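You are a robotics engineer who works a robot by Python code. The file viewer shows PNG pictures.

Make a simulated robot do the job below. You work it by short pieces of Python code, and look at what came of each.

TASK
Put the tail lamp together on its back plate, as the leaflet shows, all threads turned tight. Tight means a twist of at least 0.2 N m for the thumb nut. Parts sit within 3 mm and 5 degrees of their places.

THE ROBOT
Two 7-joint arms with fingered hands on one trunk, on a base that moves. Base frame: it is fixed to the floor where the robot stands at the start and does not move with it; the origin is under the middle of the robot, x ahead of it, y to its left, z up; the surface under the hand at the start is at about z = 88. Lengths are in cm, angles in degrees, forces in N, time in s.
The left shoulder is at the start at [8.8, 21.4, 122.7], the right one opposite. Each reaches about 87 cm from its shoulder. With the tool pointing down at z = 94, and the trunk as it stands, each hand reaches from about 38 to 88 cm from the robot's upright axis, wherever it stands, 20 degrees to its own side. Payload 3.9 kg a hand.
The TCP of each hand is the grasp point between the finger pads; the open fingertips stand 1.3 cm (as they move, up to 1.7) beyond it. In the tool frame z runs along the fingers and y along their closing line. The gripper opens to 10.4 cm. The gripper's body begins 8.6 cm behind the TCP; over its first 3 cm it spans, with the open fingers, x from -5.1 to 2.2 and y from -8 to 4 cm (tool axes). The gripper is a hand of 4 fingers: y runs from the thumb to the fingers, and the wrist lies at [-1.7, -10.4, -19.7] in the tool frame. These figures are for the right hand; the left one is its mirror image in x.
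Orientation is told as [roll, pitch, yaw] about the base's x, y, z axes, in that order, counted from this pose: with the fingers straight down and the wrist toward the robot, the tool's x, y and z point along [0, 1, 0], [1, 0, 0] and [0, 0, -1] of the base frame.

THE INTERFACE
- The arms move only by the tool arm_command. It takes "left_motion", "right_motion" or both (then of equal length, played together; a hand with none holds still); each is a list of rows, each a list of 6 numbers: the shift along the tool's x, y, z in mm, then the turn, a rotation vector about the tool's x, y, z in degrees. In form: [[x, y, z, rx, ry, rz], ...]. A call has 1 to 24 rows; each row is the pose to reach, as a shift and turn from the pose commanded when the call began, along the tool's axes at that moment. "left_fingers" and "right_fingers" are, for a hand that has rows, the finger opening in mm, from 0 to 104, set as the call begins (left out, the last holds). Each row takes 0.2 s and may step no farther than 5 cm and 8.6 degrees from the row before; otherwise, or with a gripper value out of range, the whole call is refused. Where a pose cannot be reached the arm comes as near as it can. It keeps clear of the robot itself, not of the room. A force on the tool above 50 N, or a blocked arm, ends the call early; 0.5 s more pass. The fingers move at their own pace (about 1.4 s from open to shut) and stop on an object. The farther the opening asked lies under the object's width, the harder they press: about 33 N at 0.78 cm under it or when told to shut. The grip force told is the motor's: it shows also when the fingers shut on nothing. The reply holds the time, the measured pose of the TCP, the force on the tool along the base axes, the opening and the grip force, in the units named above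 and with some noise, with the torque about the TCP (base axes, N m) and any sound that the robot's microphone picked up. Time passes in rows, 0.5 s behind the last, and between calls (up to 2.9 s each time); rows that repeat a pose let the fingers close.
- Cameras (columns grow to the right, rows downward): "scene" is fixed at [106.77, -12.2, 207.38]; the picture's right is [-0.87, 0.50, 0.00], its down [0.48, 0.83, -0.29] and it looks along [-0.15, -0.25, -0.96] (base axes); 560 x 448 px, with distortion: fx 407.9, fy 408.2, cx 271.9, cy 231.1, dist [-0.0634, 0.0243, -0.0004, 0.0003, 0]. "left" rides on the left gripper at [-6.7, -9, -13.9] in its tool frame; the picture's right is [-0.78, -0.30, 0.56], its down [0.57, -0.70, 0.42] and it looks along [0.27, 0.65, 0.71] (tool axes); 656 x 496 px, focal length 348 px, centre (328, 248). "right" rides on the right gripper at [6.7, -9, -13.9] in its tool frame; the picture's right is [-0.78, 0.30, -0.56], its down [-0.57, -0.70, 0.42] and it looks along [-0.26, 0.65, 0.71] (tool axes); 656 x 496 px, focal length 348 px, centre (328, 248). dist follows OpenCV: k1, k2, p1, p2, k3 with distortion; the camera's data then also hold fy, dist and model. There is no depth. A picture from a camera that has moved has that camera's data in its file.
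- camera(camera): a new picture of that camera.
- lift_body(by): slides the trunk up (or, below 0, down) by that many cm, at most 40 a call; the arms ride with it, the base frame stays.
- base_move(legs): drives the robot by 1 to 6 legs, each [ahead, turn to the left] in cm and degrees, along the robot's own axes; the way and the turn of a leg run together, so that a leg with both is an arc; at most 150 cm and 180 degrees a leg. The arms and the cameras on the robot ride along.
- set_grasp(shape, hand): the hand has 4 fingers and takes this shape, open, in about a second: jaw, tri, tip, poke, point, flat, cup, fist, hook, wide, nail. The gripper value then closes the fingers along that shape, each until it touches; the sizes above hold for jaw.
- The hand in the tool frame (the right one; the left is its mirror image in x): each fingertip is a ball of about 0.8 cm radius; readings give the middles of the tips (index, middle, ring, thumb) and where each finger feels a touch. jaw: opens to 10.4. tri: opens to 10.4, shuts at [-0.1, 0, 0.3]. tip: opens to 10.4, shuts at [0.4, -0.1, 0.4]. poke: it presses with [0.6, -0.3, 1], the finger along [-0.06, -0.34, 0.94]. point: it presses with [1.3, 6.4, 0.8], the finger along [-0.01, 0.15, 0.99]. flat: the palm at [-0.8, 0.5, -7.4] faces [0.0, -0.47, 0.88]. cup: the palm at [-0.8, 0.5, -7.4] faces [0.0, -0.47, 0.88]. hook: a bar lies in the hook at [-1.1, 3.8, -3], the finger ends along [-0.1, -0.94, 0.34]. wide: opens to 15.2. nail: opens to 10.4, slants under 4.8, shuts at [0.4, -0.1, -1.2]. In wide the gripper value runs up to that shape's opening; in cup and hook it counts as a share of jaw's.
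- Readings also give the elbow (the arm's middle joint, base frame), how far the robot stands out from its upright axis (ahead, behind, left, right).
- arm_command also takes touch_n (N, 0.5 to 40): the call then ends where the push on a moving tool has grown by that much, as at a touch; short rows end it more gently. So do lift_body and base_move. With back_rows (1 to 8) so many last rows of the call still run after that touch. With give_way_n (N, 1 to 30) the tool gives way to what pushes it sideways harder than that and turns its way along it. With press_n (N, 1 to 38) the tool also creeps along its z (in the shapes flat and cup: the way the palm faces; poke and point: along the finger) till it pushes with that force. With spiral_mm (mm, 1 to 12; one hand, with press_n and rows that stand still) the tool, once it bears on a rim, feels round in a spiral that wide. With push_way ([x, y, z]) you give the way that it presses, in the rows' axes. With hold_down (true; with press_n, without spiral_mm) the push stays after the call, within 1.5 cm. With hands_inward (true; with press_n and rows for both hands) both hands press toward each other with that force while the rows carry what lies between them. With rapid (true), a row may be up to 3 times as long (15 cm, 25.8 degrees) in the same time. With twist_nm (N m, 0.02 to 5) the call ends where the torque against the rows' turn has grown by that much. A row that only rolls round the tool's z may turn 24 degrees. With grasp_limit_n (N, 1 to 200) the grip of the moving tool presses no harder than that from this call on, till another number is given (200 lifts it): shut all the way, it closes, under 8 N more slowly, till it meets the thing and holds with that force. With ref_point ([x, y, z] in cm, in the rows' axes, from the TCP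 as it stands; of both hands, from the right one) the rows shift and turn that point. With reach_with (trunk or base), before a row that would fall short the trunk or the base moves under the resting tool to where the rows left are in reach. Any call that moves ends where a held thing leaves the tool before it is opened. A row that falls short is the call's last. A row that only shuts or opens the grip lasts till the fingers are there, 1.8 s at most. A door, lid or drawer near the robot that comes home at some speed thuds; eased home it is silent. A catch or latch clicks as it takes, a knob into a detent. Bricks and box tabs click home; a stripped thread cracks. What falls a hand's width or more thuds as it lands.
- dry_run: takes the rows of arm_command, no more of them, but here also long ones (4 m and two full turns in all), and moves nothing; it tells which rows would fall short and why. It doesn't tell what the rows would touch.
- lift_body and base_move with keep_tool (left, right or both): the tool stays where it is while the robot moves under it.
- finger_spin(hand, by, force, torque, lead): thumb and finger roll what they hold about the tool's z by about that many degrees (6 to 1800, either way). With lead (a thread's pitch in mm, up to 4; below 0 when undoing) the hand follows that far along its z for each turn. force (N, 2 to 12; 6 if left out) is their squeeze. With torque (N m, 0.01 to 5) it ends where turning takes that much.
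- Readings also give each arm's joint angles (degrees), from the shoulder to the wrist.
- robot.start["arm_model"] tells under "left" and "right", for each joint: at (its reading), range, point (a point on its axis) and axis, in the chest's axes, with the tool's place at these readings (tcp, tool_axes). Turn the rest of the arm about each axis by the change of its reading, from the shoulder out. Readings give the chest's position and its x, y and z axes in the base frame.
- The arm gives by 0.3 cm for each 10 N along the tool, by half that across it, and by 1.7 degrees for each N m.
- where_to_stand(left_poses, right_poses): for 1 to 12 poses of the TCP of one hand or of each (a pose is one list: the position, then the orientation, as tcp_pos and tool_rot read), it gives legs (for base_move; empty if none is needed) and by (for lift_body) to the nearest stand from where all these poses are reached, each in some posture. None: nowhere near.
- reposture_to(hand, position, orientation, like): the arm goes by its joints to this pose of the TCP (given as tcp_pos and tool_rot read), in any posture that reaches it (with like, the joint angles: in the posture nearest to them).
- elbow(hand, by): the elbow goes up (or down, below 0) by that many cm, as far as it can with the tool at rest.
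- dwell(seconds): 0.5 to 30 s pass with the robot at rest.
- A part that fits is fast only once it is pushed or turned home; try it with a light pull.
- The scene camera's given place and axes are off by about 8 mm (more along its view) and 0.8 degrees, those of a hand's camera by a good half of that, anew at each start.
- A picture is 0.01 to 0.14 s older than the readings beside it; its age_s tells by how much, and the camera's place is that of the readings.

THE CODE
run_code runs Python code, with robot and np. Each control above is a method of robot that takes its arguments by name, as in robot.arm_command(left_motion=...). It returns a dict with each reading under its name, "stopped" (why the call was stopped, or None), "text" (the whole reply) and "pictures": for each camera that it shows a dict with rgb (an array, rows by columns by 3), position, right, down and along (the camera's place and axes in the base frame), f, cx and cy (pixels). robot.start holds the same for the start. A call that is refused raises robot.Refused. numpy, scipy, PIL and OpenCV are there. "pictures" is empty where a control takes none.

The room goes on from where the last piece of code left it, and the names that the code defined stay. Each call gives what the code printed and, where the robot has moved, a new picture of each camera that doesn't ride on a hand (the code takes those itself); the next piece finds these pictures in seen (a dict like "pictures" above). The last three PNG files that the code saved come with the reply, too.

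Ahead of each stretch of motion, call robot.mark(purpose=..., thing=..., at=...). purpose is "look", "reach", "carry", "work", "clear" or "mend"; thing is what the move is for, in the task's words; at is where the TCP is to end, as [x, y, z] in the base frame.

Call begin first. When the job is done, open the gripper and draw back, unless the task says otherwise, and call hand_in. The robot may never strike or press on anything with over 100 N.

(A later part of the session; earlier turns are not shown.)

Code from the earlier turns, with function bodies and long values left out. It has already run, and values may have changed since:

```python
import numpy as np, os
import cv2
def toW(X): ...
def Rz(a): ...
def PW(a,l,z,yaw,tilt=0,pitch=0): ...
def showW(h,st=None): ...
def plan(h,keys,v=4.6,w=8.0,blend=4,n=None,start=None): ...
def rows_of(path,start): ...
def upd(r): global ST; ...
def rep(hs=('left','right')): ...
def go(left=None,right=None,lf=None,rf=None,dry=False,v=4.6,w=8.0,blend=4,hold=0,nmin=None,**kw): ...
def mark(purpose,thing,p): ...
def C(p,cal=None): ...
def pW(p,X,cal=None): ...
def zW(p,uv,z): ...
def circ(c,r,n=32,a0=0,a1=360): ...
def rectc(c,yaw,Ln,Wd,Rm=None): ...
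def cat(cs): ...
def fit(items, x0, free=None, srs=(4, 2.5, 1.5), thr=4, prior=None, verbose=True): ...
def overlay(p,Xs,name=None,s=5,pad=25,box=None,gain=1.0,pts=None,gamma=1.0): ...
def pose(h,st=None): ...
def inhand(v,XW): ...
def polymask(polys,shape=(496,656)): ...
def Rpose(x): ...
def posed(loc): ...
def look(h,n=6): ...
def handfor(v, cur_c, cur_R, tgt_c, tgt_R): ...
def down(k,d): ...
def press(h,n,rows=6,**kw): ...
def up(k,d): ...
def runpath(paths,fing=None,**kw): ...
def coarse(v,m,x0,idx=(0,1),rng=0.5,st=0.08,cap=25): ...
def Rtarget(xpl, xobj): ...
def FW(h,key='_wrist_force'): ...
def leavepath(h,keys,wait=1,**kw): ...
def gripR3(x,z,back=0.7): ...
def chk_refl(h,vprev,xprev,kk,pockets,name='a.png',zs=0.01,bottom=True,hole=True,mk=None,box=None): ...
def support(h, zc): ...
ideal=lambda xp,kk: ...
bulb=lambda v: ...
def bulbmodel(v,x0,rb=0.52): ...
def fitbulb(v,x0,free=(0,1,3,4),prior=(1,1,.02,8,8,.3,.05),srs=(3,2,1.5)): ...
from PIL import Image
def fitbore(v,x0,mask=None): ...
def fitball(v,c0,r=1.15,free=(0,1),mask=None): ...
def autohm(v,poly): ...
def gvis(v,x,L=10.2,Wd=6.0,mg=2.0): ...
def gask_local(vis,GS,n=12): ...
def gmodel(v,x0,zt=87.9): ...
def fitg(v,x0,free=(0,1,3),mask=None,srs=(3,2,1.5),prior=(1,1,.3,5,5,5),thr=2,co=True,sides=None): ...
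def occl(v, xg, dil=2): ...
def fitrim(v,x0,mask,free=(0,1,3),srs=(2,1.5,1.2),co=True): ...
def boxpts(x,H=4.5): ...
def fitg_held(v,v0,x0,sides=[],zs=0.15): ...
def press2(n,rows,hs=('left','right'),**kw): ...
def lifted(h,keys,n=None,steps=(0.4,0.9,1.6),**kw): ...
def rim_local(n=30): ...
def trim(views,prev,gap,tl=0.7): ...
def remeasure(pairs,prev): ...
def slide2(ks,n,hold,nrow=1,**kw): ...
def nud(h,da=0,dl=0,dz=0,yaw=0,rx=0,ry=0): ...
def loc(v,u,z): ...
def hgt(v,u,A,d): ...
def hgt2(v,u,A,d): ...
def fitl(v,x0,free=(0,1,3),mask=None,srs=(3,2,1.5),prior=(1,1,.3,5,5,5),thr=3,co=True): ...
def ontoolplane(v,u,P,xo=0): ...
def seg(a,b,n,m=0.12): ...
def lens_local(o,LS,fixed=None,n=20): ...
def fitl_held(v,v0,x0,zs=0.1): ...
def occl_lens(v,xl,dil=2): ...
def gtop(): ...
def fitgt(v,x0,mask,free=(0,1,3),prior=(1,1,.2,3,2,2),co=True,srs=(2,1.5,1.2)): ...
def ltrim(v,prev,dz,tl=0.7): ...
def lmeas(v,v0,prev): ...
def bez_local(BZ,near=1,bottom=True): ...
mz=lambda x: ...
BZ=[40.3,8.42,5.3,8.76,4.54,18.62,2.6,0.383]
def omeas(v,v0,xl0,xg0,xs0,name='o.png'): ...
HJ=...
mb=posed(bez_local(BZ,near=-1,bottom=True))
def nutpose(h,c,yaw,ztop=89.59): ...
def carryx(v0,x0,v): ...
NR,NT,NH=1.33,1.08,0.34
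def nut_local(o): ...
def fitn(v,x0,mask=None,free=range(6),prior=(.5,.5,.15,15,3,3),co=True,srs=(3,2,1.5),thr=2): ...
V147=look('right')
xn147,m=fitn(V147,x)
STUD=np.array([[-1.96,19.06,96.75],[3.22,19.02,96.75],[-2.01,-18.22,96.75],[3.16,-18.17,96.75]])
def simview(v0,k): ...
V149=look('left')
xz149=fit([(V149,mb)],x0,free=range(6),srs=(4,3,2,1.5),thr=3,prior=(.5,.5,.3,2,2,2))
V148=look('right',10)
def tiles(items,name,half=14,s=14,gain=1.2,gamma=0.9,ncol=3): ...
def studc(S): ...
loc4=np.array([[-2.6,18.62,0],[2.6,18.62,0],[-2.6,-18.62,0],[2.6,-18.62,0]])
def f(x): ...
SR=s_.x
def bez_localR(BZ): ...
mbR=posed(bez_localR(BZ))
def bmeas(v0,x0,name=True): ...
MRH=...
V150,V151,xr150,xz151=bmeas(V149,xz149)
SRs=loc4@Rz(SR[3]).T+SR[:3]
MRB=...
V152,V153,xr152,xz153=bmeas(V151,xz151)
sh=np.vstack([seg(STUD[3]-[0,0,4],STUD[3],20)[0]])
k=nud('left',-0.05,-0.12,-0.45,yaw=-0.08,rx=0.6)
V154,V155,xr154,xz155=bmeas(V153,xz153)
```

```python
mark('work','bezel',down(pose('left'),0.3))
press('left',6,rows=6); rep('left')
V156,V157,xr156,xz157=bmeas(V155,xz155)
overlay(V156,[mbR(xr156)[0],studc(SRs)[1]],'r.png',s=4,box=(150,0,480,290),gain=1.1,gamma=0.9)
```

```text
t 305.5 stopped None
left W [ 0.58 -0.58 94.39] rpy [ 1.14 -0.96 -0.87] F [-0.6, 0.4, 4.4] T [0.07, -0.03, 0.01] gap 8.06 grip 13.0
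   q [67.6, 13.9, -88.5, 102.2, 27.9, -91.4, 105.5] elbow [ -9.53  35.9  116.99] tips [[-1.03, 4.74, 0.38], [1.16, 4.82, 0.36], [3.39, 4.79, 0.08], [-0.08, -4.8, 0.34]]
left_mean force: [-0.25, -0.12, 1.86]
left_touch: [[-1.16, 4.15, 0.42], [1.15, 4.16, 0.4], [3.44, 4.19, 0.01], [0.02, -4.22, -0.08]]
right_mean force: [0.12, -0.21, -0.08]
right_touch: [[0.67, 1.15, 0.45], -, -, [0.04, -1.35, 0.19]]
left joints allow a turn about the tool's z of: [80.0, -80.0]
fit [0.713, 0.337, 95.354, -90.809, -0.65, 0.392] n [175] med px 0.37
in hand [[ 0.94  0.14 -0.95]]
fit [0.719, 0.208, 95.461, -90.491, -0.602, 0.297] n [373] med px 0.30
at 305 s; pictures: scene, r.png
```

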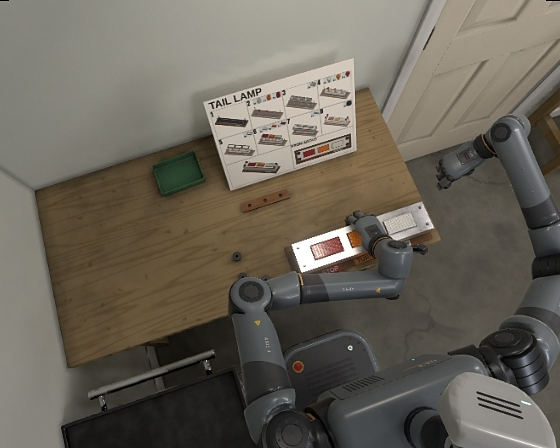

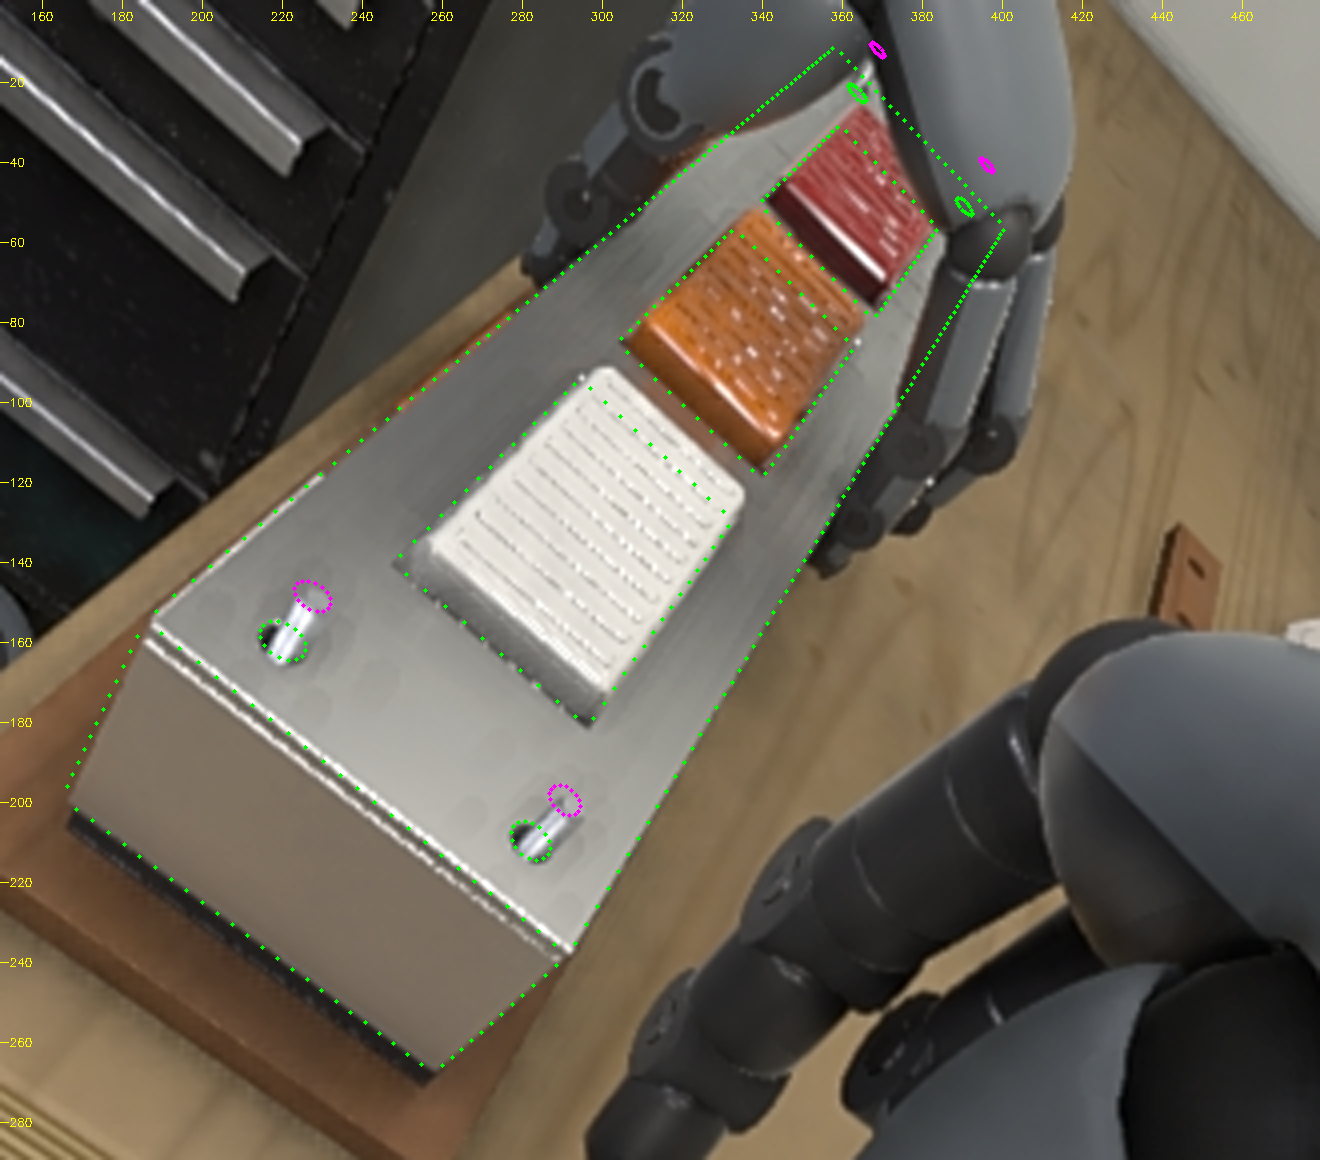

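```python
print(toW(V154['tcp'][0]),toW(V156['tcp'][0]))
for v in (V148,V150,V152,V154,V156): print(np.round(pW(v,SRs),1).tolist())
box=(290,5,410,125)
a=overlay(V154,[np.zeros((1,3))],None,s=5.5,box=box,gain=1.3,gamma=0.8); b=overlay(V156,[np.zeros((1,3))],None,s=5.5,box=box,gain=1.3,gamma=0.8)
Image.fromarray(np.hstack([a,b])).save('r.png')
d=np.abs(V154['rgb'].astype(float)-V156['rgb']).sum(2); Image.fromarray(np.clip(d*3,0,255).astype(np.uint8)).resize((1312,992)).save('o.png')
overlay(V157,[mb(xz157)[0]],'l.png',s=2,box=(0,0,656,496),gain=1.1,gamma=0.9)
```

```text
[  6.85 -26.48  99.77] [  6.9  -26.66  99.86]
[[369.9, 12.1], [397.3, 41.1], [228.0, 149.2], [291.6, 200.7]]
[[369.8, 12.1], [397.3, 41.1], [228.1, 149.2], [291.7, 200.6]]
[[369.8, 12.1], [397.3, 41.1], [228.1, 149.0], [291.7, 200.5]]
[[369.8, 12.1], [397.3, 41.0], [228.0, 148.9], [291.6, 200.4]]
[[369.4, 11.3], [396.8, 40.3], [228.3, 147.7], [291.5, 198.8]]
at 305 s; pictures: r.png, o.png, l.png
```

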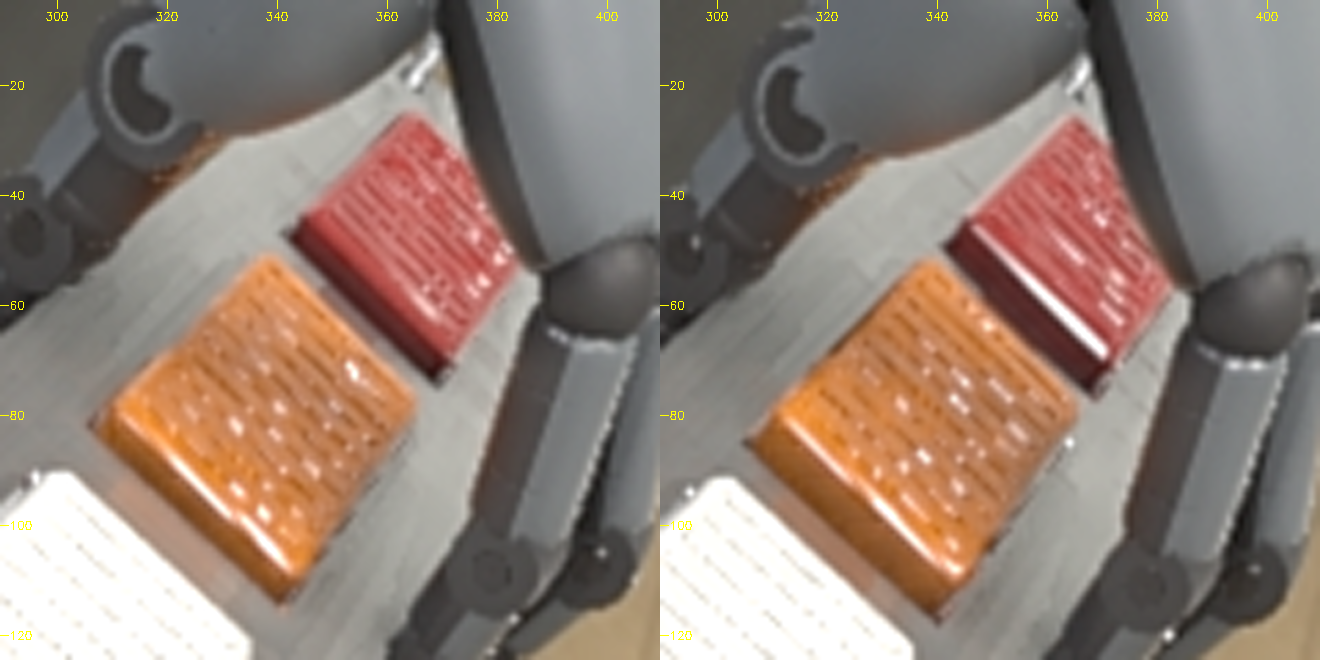

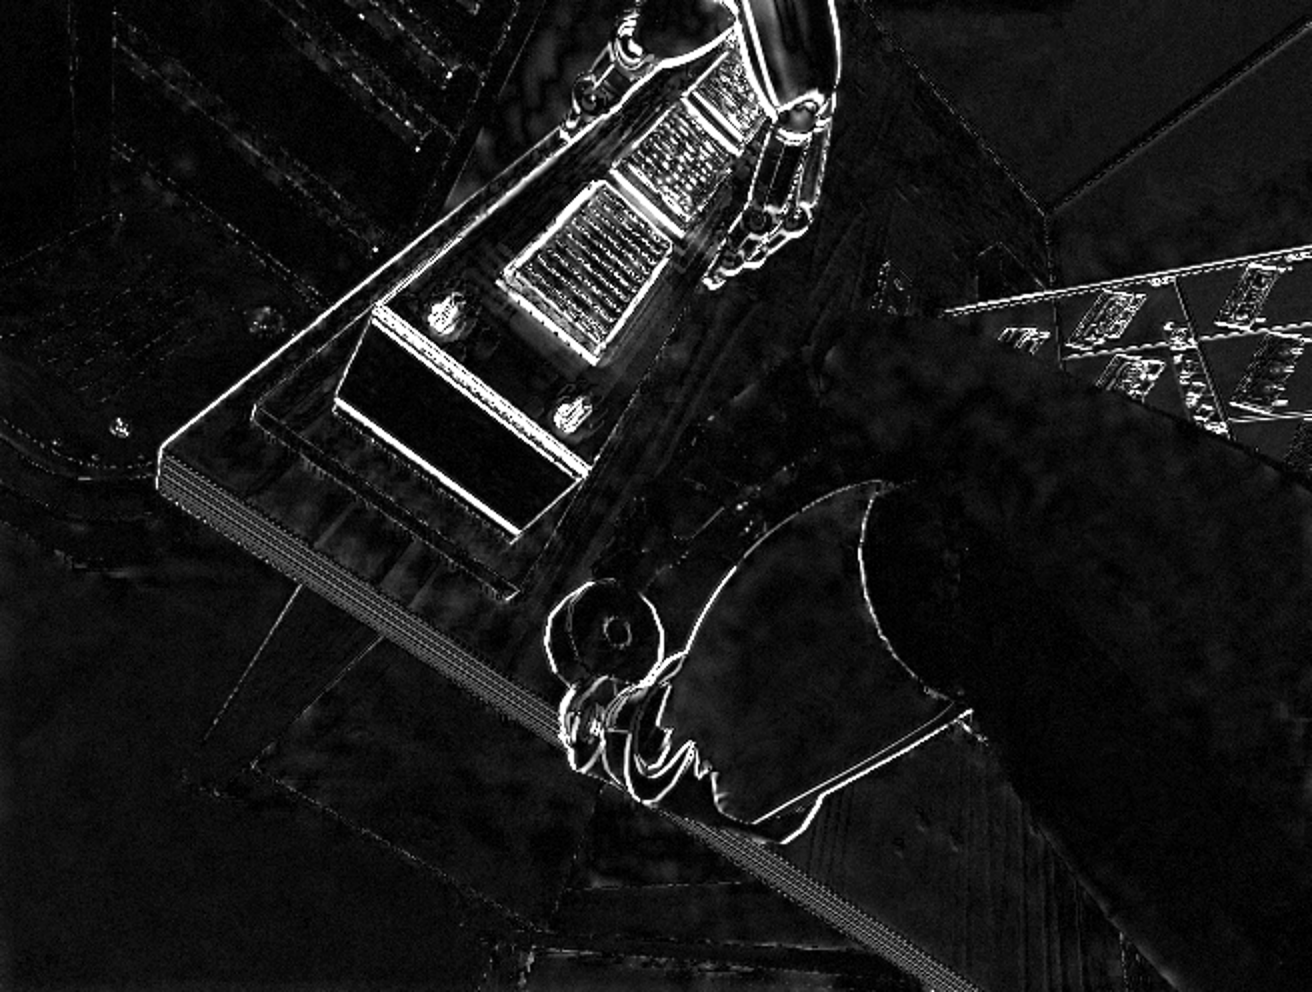

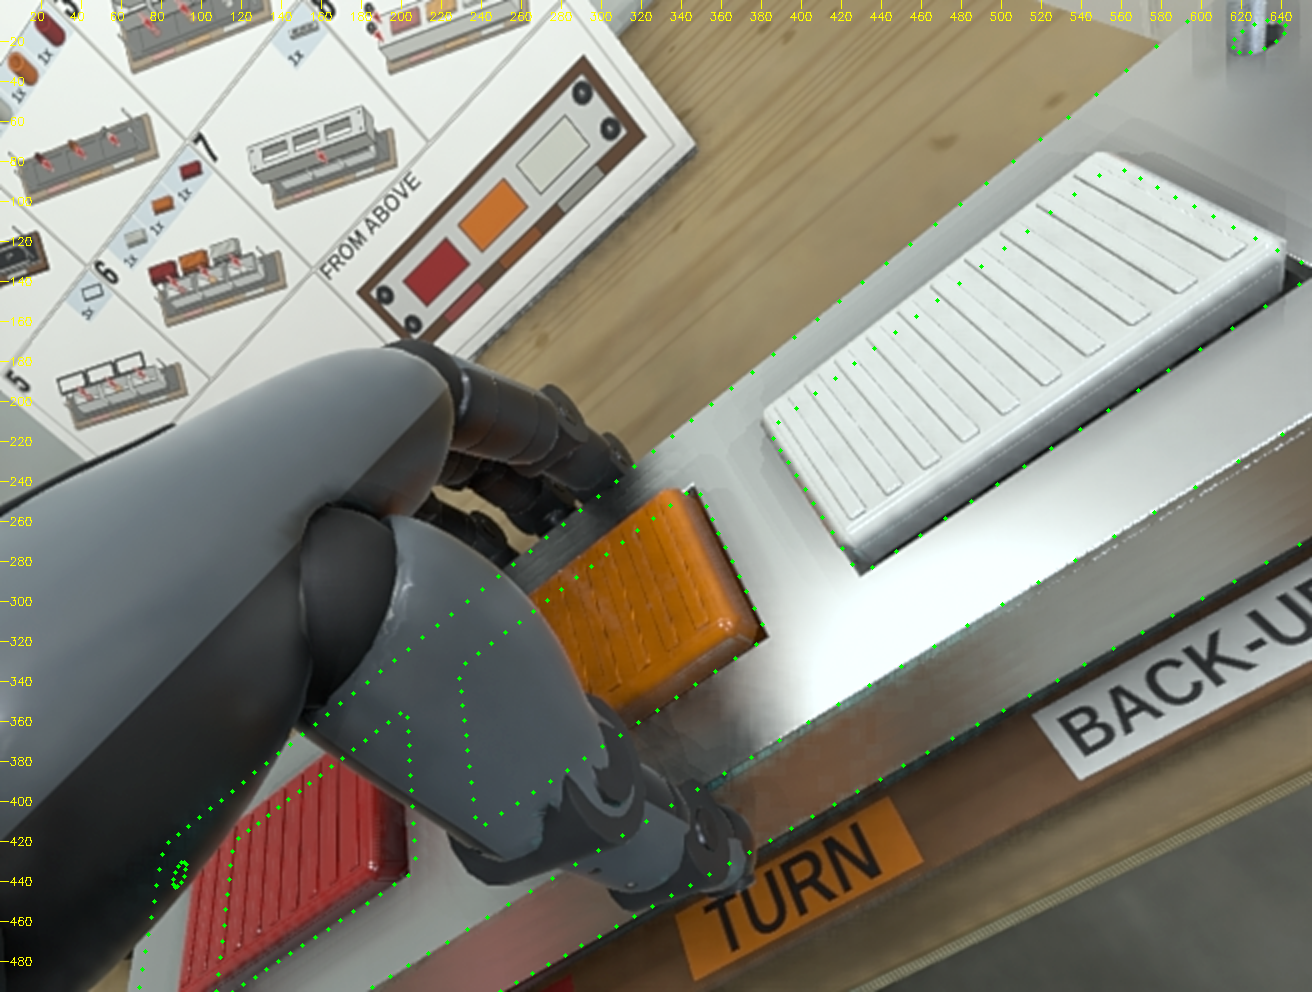

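```python
x0=carryx(V147,xn147,V156)
xn156,m=fitn(V156,x0,mask=None); print(inhand(V156,xn156[:3]))
yaw0=showW('right')[1][2]
def nut_to(v,xn,c,dyaw):
    return handfor(v,xn[:3],Rpose(xn),c,Rpose([0,0,0,xn[3]+dyaw,0,0]))
kR=nut_to(V156,np.r_[xn156[:4],0.5*xn156[4:]],[3.17,-18.12,99.6],72-yaw0)
print(toW(kR[0]),xn156)
kA=PW(-1.6,30.0,98.6,-15)
p0=pose('left')
pl=leavepath('left',[up(p0,5.6),PW(-0.8,20,100.2,-10),kA],wait=2,blend=3)
pr=[pose('right')]*2+plan('right',[kR],n=8)
pr+= [pr[-1]]*(len(pl)-len(pr))
print(len(pl),robot.dry_run(left_motion=rows_of(pl,pose('left')),right_motion=rows_of(pr,pose('right')))['text'])
```

```text
fit [6.448, -26.821, 100.051, 32.863, -3.215, -1.034] n [79] med px 0.19
[[ 0.45 -0.14 -0.19]]
[  3.64 -18.12  99.41] [  6.45 -26.82 100.05  32.86  -3.21  -1.03]
11 every row is in reach
left fingertips at the last pose, as now bent (base frame): [[96.9, -33.6, 98.2], [98.9, -34.7, 98.2], [101.0, -35.7, 98.5], [102.0, -25.5, 98.3]]
right fingertips at the last pose, as now bent (base frame): [[53.6, -26.3, 99.1], [50.9, -27.0, 105.2], [49.7, -28.5, 105.9], [50.0, -25.3, 99.2]]
at 305 s; pictures: scene
```

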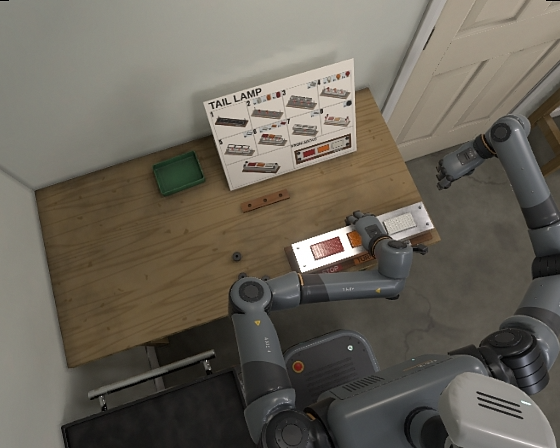

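```python
NMR=polymask([[(280,352),(286,341),(296,336),(304,335),(316,339),(325,335),(335,327),(345,320),(345,400),(280,400)],[(305,286),(320,292),(316,299),(304,293)]])
xn156,m=fitn(V156,x0,mask=NMR); print(inhand(V156,xn156[:3]))
xx,m=fitn(V147,xn147,mask=NMR)
kR=nut_to(V156,np.r_[xn156[:4],0.3*xn156[4:]],[3.17,-18.12,99.6],72-yaw0)
pr=[pose('right')]*2+plan('right',[kR],n=8); pr+= [pr[-1]]*(len(pl)-len(pr))
mark('clear','bezel',kA)
runpath({'left':pl,'right':pr},{'left':104}); rep()
mark('reach','thumb nut',PW(-1.2,30.1,89.5,-15))
upd(robot.set_grasp(shape='tip',hand='left'))
V158=look('right',8); V159=look('left')
xn158,m=fitn(V158,carryx(V156,xn156,V158),mask=NMR); print(inhand(V158,xn158[:3]))
overlay(V158,[m(xn158)[0],studc(STUD)[1]],'r.png',s=5,box=(130,180,400,420),gain=1.3,gamma=0.8)
overlay(V159,[np.array([[-1.21,30.11,89.59],[1.77,36.09,89.59],[8.18,35.85,89.59]]),studc(STUD)[1]],'l.png',s=2,box=(0,0,656,496),gain=1.3,gamma=0.8)
```

```text
fit [6.438, -26.855, 100.101, 34.686, -2.8, -0.152] n [55] med px 0.11
[[ 0.46 -0.17 -0.24]]
fit [11.798, -14.873, 89.716, 15.004, -2.059, -0.019] n [57] med px 0.12
t 308.7 stopped None
left W [-1.81 30.06 98.69] rpy [ -0.08  -0.14 -14.79] F [-0.1, -0.6, -0.4] T [-0.01, -0.01, 0.01] gap 10.4 grip 0.1
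   q [2.9, 53.2, -33.8, 143.9, 19.0, -78.1, 46.0] elbow [-34.03  59.63 109.19] tips [[-1.24, 5.91, 0.25], [1.09, 6.01, 0.37], [3.56, 6.03, 0.01], [0.01, -6.06, 0.07]]
right W [  3.75 -17.87  99.48] rpy [ 0.   -1.01 72.15] F [0.0, 0.0, -0.3] T [0.01, 0.0, -0.01] gap 2.21 grip 5.8
   q [5.3, 64.6, -1.1, 110.3, 96.8, -78.1, -51.3] elbow [-32.93 -33.08 115.66] tips [[0.79, 1.66, 0.33], [-1.14, -0.22, -5.73], [-2.98, -0.45, -6.51], [0.05, -2.02, 0.33]]
right_touch: [[0.83, 1.18, 0.4], -, -, [0.1, -1.35, 0.31]]
left joints allow a turn about the tool's z of: [240.0, -50.0]
right joints allow a turn about the tool's z of: [140.0, -150.0]
fit [3.294, -17.88, 99.628, 15.726, 0.318, -1.871] n [60] med px 0.20
[[ 0.43 -0.14 -0.15]]
at 310 s; pictures: scene, r.png, l.png
```

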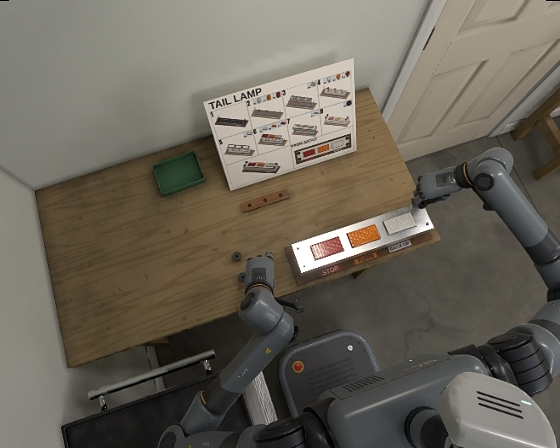

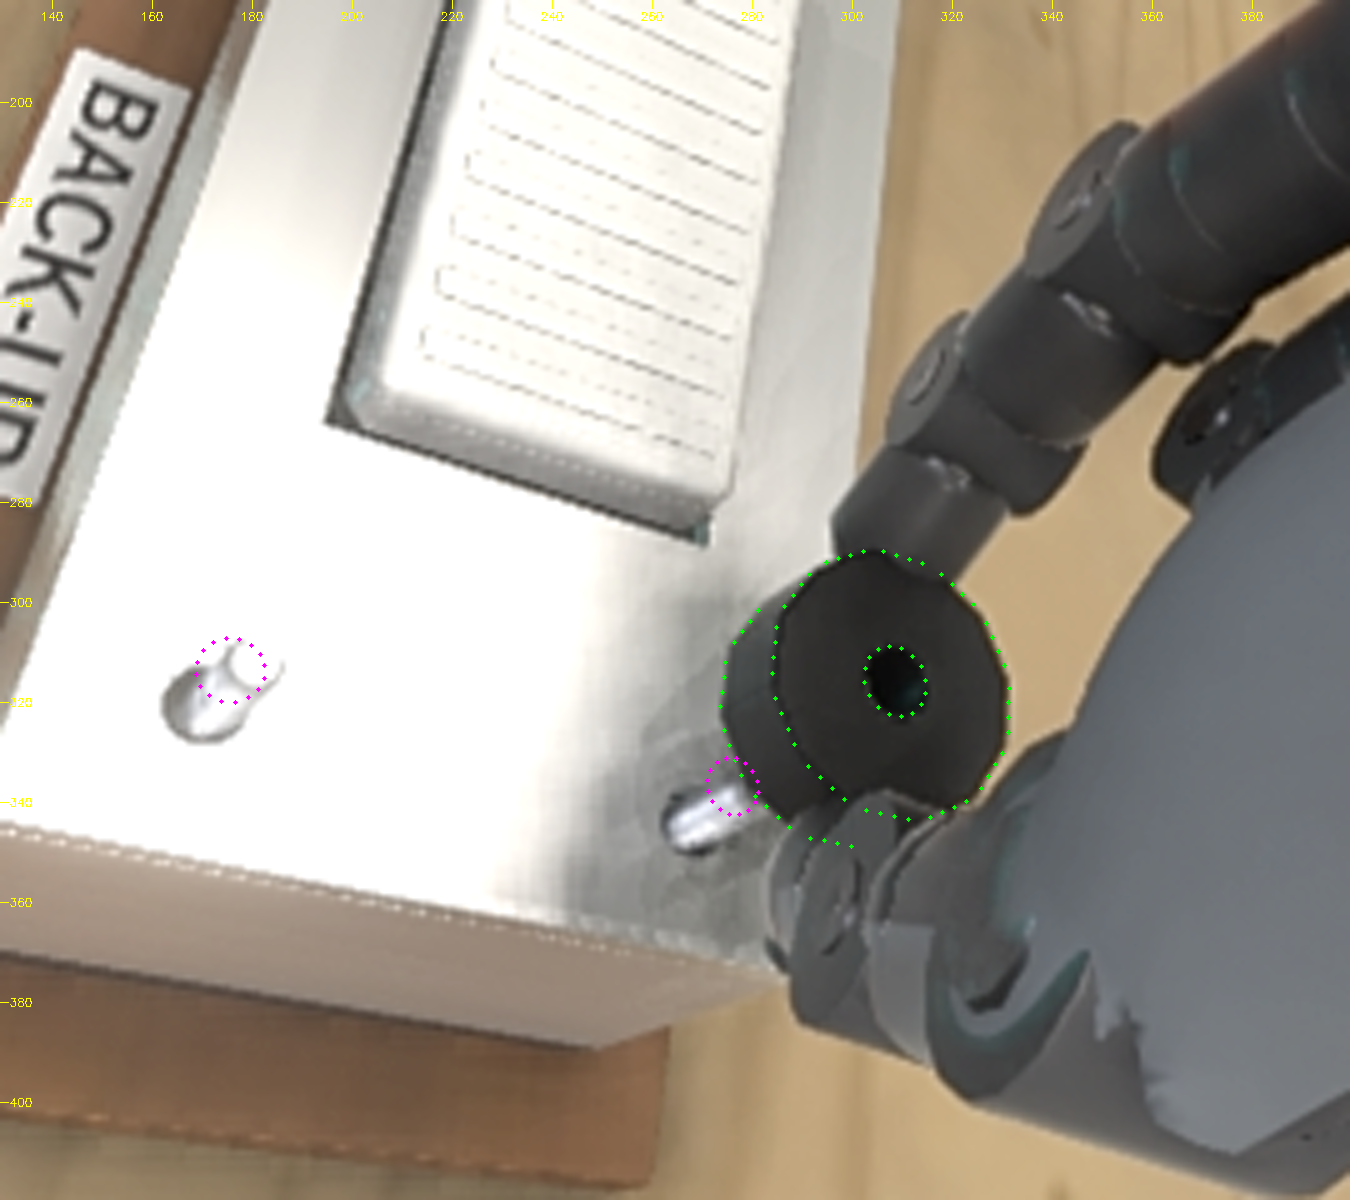

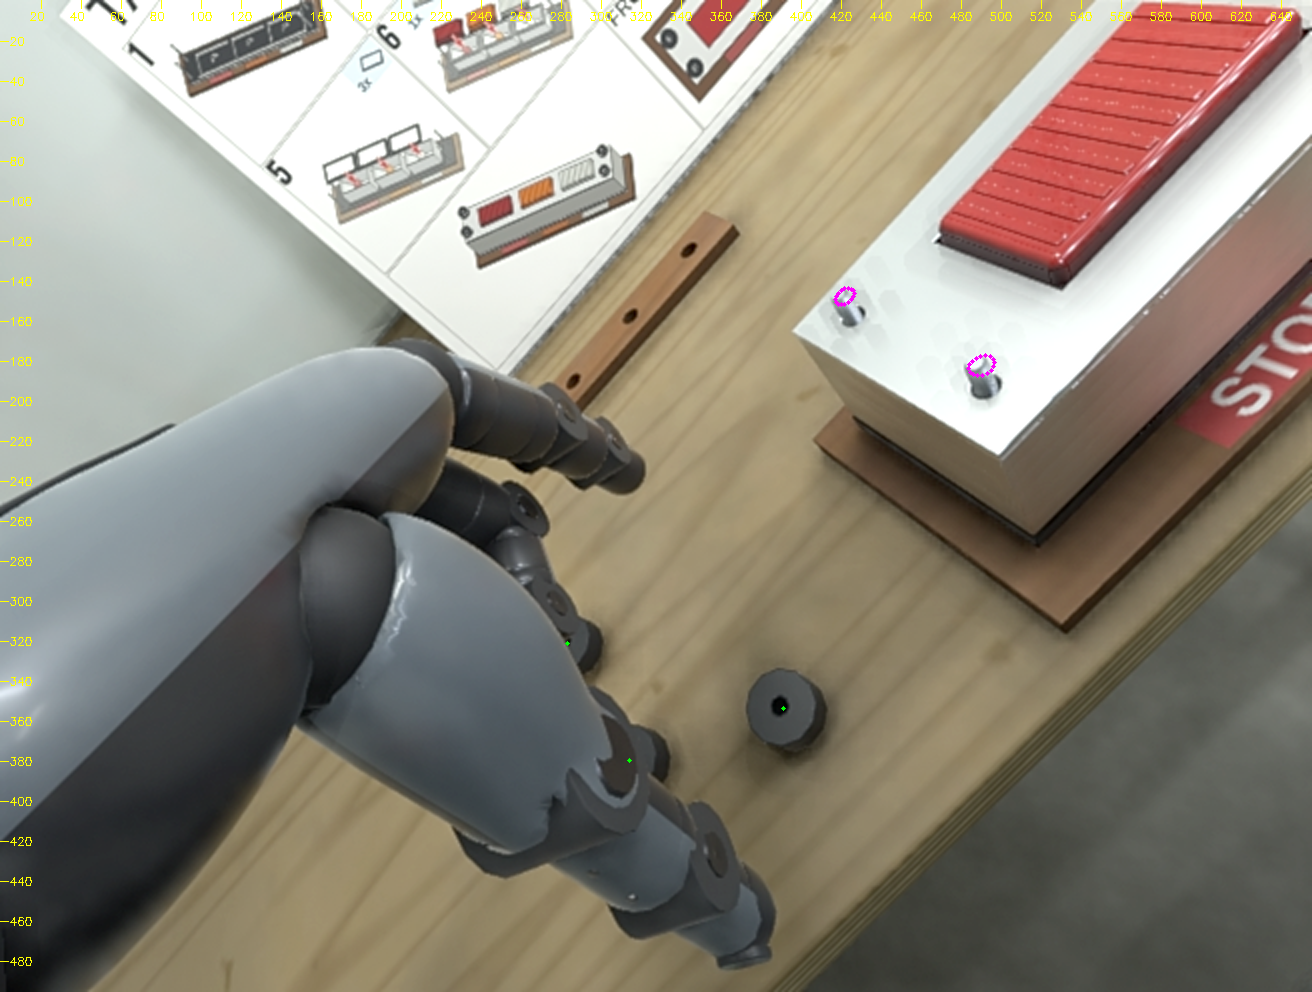

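```python
def bez_end(v,x0,end):
    # visible top edges, near window edge and skirt of the bezel; local x=+L/2 is the -l end
    L,Wd,H,wl,ww,hx,hy,hr=BZ; o=Rpose(x0).T@(toW(C(v)['position'])-np.array(x0[:3])); cs=[]
    k=rectc([0,0,0],0,L,Wd); cs+=[seg(k[i],k[(i+1)%4],120 if i%2==0 else 26,0.3) for i in range(4)]
    for sx in (-1,1):
        if sx*o[0]>L/2+1: cs.append(seg([sx*L/2,-Wd/2,-H],[sx*L/2,Wd/2,-H],26,0.3))
    for sy in (-1,1):
        if sy*o[1]>Wd/2+1: cs.append(seg([-L/2,sy*Wd/2,-H],[L/2,sy*Wd/2,-H],120,0.3))
    for c in (-11,0,11):
        for sx in (-1,1):
            if sx*(o[0]-c)>wl/2+1: cs.append(seg([c+sx*wl/2,-ww/2,0],[c+sx*wl/2,ww/2,0],16,0.2))
        for sy in (-1,1):
            if sy*o[1]>ww/2+0.3: cs.append(seg([c-wl/2,sy*ww/2,0],[c+wl/2,sy*ww/2,0],28,0.2))
    return cat(cs)
def nutocc(v,xn,grow=2):
    P=np.vstack([circ(xn[:3],NR,24)[0],circ(np.array(xn[:3])-[0,0,NT],NR,24)[0],circ(np.array(xn[:3])-[0,0,1.64],0.75,12)[0]])
    hull=cv2.convexHull(pW(v,P).astype(np.float32)).round().astype(np.int32); m=np.zeros((496,656),np.uint8); cv2.fillPoly(m,[hull],1)
    return cv2.dilate(m,np.ones((2*grow+1,)*2,np.uint8))>0
TPR=polymask([[(292,290),(293,275),(304,265),(304,252),(316,238),(333,225),(340,208),(355,200),(403,168),(430,152),(480,158),(656,230),(656,496),(480,496),(400,425),(325,402),(286,388),(279,355),(285,340),(330,320)]])
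TPL=TPR[:,::-1].copy(); NML=NMR[:,::-1].copy(); TP={'left':TPL,'right':TPR}; NM={'left':NML,'right':NMR}
v=V158; v['mask']=TPR|nutocc(v,xn158)
x0=[0.65,0.45,95.35,-90.1,0,0]; me=posed(bez_end(v,x0,1))
x0=coarse(v,me,x0); xb158=fit([(v,me)],x0,free=range(6),srs=(2.5,2,1.5),thr=3,prior=(.3,.3,.2,.3,.3,.3))
holes=lambda xb:(np.array([[-18.62,-2.6,0],[-18.62,2.6,0],[18.62,-2.6,0],[18.62,2.6,0]])@Rpose(xb).T+xb[:3])
Hh=holes(xb158); print(Hh.round(2))
overlay(v,[me(xb158)[0],m(xn158)[0]],'r.png',s=3,box=(80,0,400,420),gain=1.0,gamma=1.0)
hc=np.vstack([circ(c,BZ[7],16)[0] for c in Hh[2:]]); St=Hh[2:]+[0,0,1.4]
tiles([(v,[hc]+studc(St),c-[0,0,0.7]) for c in St],'o.png',half=22,s=15,gain=1.0,gamma=2.0,ncol=2)
xa,ma=fitn(V159,[-1.15,30.15,89.59,0,0,0],free=(0,1,3),prior=(.5,.5,.15,30,3,3))
xa,ma=fitn(V159,xa,free=(0,1,2,3),co=False,prior=(.5,.5,.1,30,3,3))
u=pW(V159,np.array([xa[:3]]))[0].astype(int); overlay(V159,[ma(xa)[0]],'l.png',s=12,box=(u[0]-30,u[1]-30,u[0]+30,u[1]+30),gain=2.0,gamma=0.8)
```

```text
fit [0.767, 0.48, 95.581, -90.353, 0.145, 0.416] n [506] med px 0.15
[[ -1.72  19.12  95.65]
 [  3.48  19.08  95.61]
 [ -1.95 -18.12  95.55]
 [  3.25 -18.16  95.52]]
[153, 292] [252, 317] fit [-1.047, 30.151, 89.59, -7.449, 0.0, 0.0] n [80] med px 0.18
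fit [-1.06, 30.145, 89.62, -8.048, 0.0, 0.0] n [80] med px 0.16
at 310 s; pictures: r.png, o.png, l.png
```

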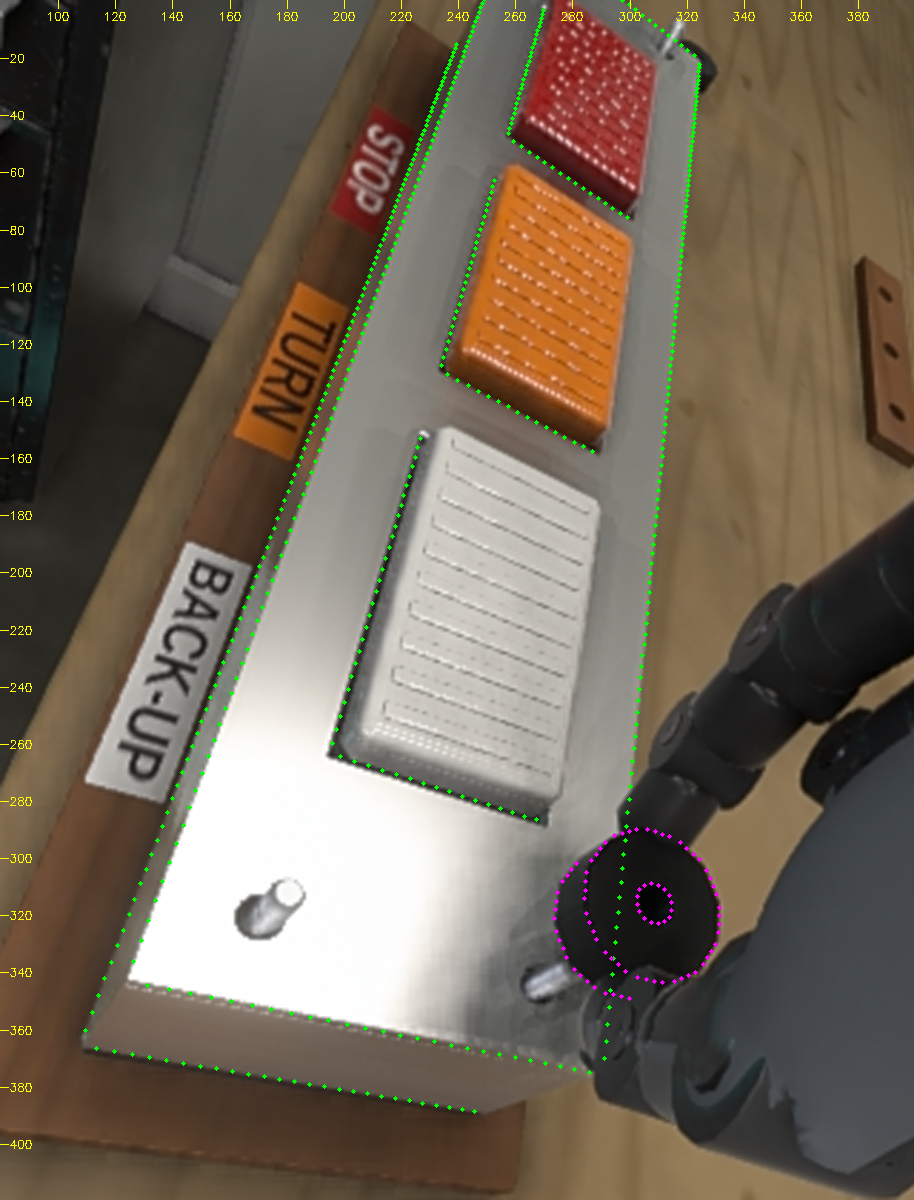

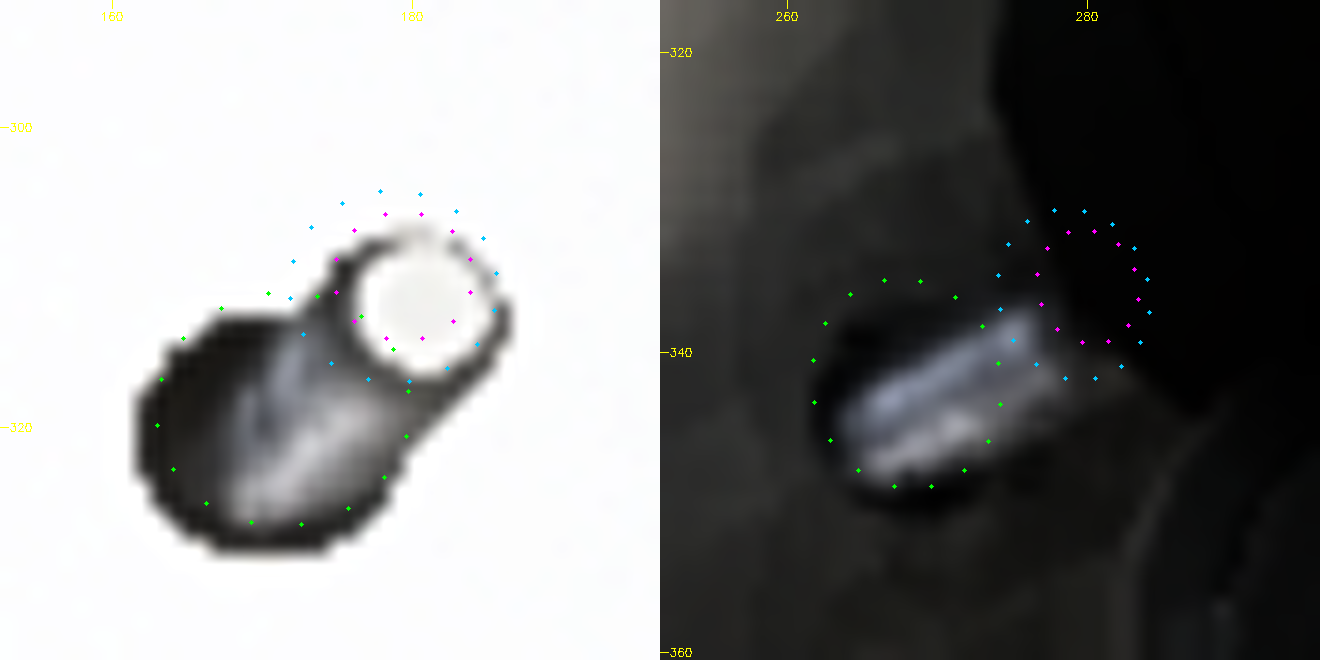

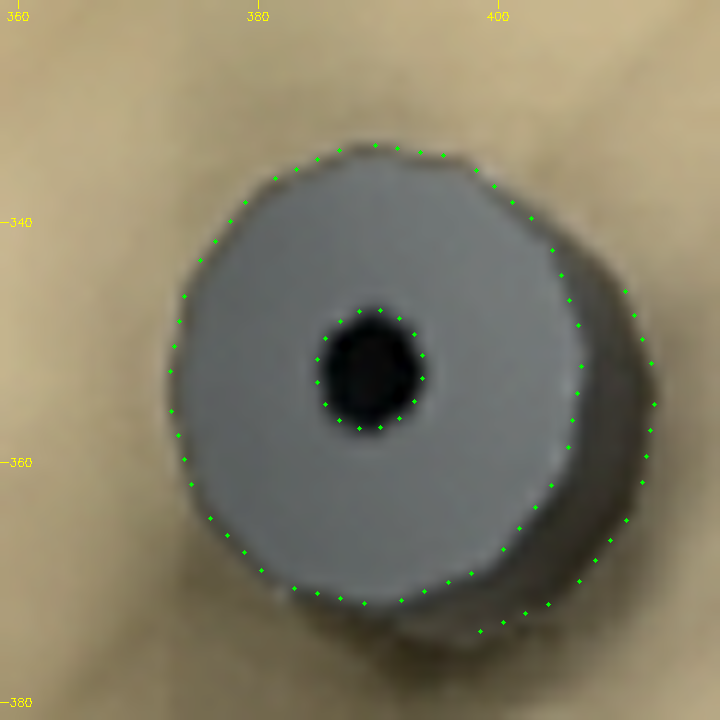

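```python
S2=zW(V158,(180.8,312.0),96.92); S3=S2+np.array([5.2,-0.02,-0.03]); print(S2,S3,pW(V158,np.array([S3,S3-[0,0,1.4]])))
def hub(xn,d=1.64): return xn[:3]+Rpose(xn)@np.array([0,0,-d])
print(hub(xn158))
d=S3+[0,0,0.35]-hub(xn158); print(d)
kR=nud('right',*d)
kA=nutpose('left',(-1.06,30.14),19,ztop=89.55)
pl=plan('left',[up(kA,3.5),kA],v=2.5,blend=2); pr=plan('right',[up(kR,0.6),kR],n=len(pl),blend=0.4)
print(len(pl),robot.dry_run(left_motion=rows_of(pl,pose('left')),right_motion=rows_of(pr,pose('right')))['text'])
mark('carry','thumb nut',kR)
runpath({'left':pl,'right':pr},{'left':40}); rep()
V160=look('right',8); V161=look('left')
def nmeas(v,v0,xn0,xb0,name=None,box=None):
    h=v['hand']; xn,m=fitn(v,carryx(v0,xn0,v),mask=NM[h],co=False,prior=(.3,.3,.1,15,2,2)); print('nut in hand',inhand(v,xn[:3]),'hub',hub(xn))
    v['mask']=TP[h]|nutocc(v,xn); me=posed(bez_end(v,xb0,1))
    x0=coarse(v,me,xb0,rng=0.32,st=0.04); xb=fit([(v,me)],x0,free=range(6),srs=(2.5,2,1.5),thr=3,prior=(.3,.3,.2,.3,.3,.3)); print(holes(xb).round(2).tolist())
    return xn,xb,m,me
xn160,xb160,m,me=nmeas(V160,V158,xn158,xb158)
dS=holes(xb160)[3]-holes(xb158)[3]; print('stud now',S3+dS,'hub-stud',hub(xn160)-S3-dS)
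overlay(V160,[m(xn160)[0]]+studc([S2+dS,S3+dS]),'r.png',s=6,box=(140,250,350,400),gain=1.0,gamma=0.9)
xa161,ma=fitn(V161,xa); print(inhand(V161,xa161[:3]-[0,0,0.48]))
overlay(V161,[ma(xa161)[0]],'l.png',s=5,box=(256,230,436,420),gain=2.0,gamma=0.8)
```

```text
[ -1.86 -18.19  96.92] [  3.34 -18.21  96.89] [[281.18 337.14]
 [269.1  343.45]]
[  3.35 -17.87  97.99]
[-0.01 -0.34 -0.75]
7 every row is in reach
left fingertips at the last pose, as now bent (base frame): [[99.9, -36.5, 89.0], [101.3, -30.1, 93.3], [103.2, -29.4, 94.5], [99.4, -24.6, 89.2]]
right fingertips at the last pose, as now bent (base frame): [[53.3, -26.2, 98.3], [50.6, -26.9, 104.4], [49.5, -28.5, 105.1], [49.7, -25.3, 98.3]]
t 311.5 stopped None
left W [-1.09 30.63 89.41] rpy [-0.24 -0.01 18.97] F [0.4, -0.8, 0.7] T [0.03, 0.04, 0.02] gap 3.97 grip 0.0
   q [0.9, 38.0, -46.4, 127.1, -9.7, -87.4, 74.3] elbow [-35.27  53.48 104.  ] tips [[-0.9, 2.73, 0.43], [1.12, -0.36, -4.59], [2.95, -0.66, -5.36], [-0.08, -2.88, 0.31]]
right W [  3.64 -18.34  98.64] rpy [-0.05 -1.06 72.17] F [-0.5, 0.2, -0.4] T [-0.02, 0.03, -0.01] gap 2.26 grip 6.3
   q [5.0, 64.2, -1.5, 109.3, 96.5, -77.8, -52.5] elbow [-33.03 -33.1  115.3 ] tips [[0.79, 1.66, 0.33], [-1.14, -0.22, -5.73], [-2.98, -0.45, -6.51], [0.01, -1.95, 0.28]]
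left_touch: [[-1.46, 2.81, 1.3], -, -, -]
right_touch: [[0.74, 1.12, 0.41], -, -, [0.05, -1.35, 0.26]]
left joints allow a turn about the tool's z of: [280.0, -60.0]
right joints allow a turn about the tool's z of: [140.0, -150.0]
fit [3.131, -18.325, 98.799, 12.559, -0.375, -1.757] n [62] med px 0.18
nut in hand [[ 0.49 -0.14 -0.16]] hub [  3.18 -18.34  97.16]
fit [0.633, 0.429, 95.538, -90.317, 0.228, 0.287] n [487] med px 0.16
[[-1.86, 19.06, 95.62], [3.34, 19.03, 95.6], [-2.07, -18.18, 95.48], [3.13, -18.21, 95.45]]
stud now [  3.22 -18.26  96.83] hub-stud [-0.04 -0.07  0.33]
fit [-1.121, 30.247, 89.532, -6.786, 0.24, -0.662] n [84] med px 0.24
[[-0.36 -0.15  0.36]]
at 312 s; pictures: scene, r.png, l.png
```

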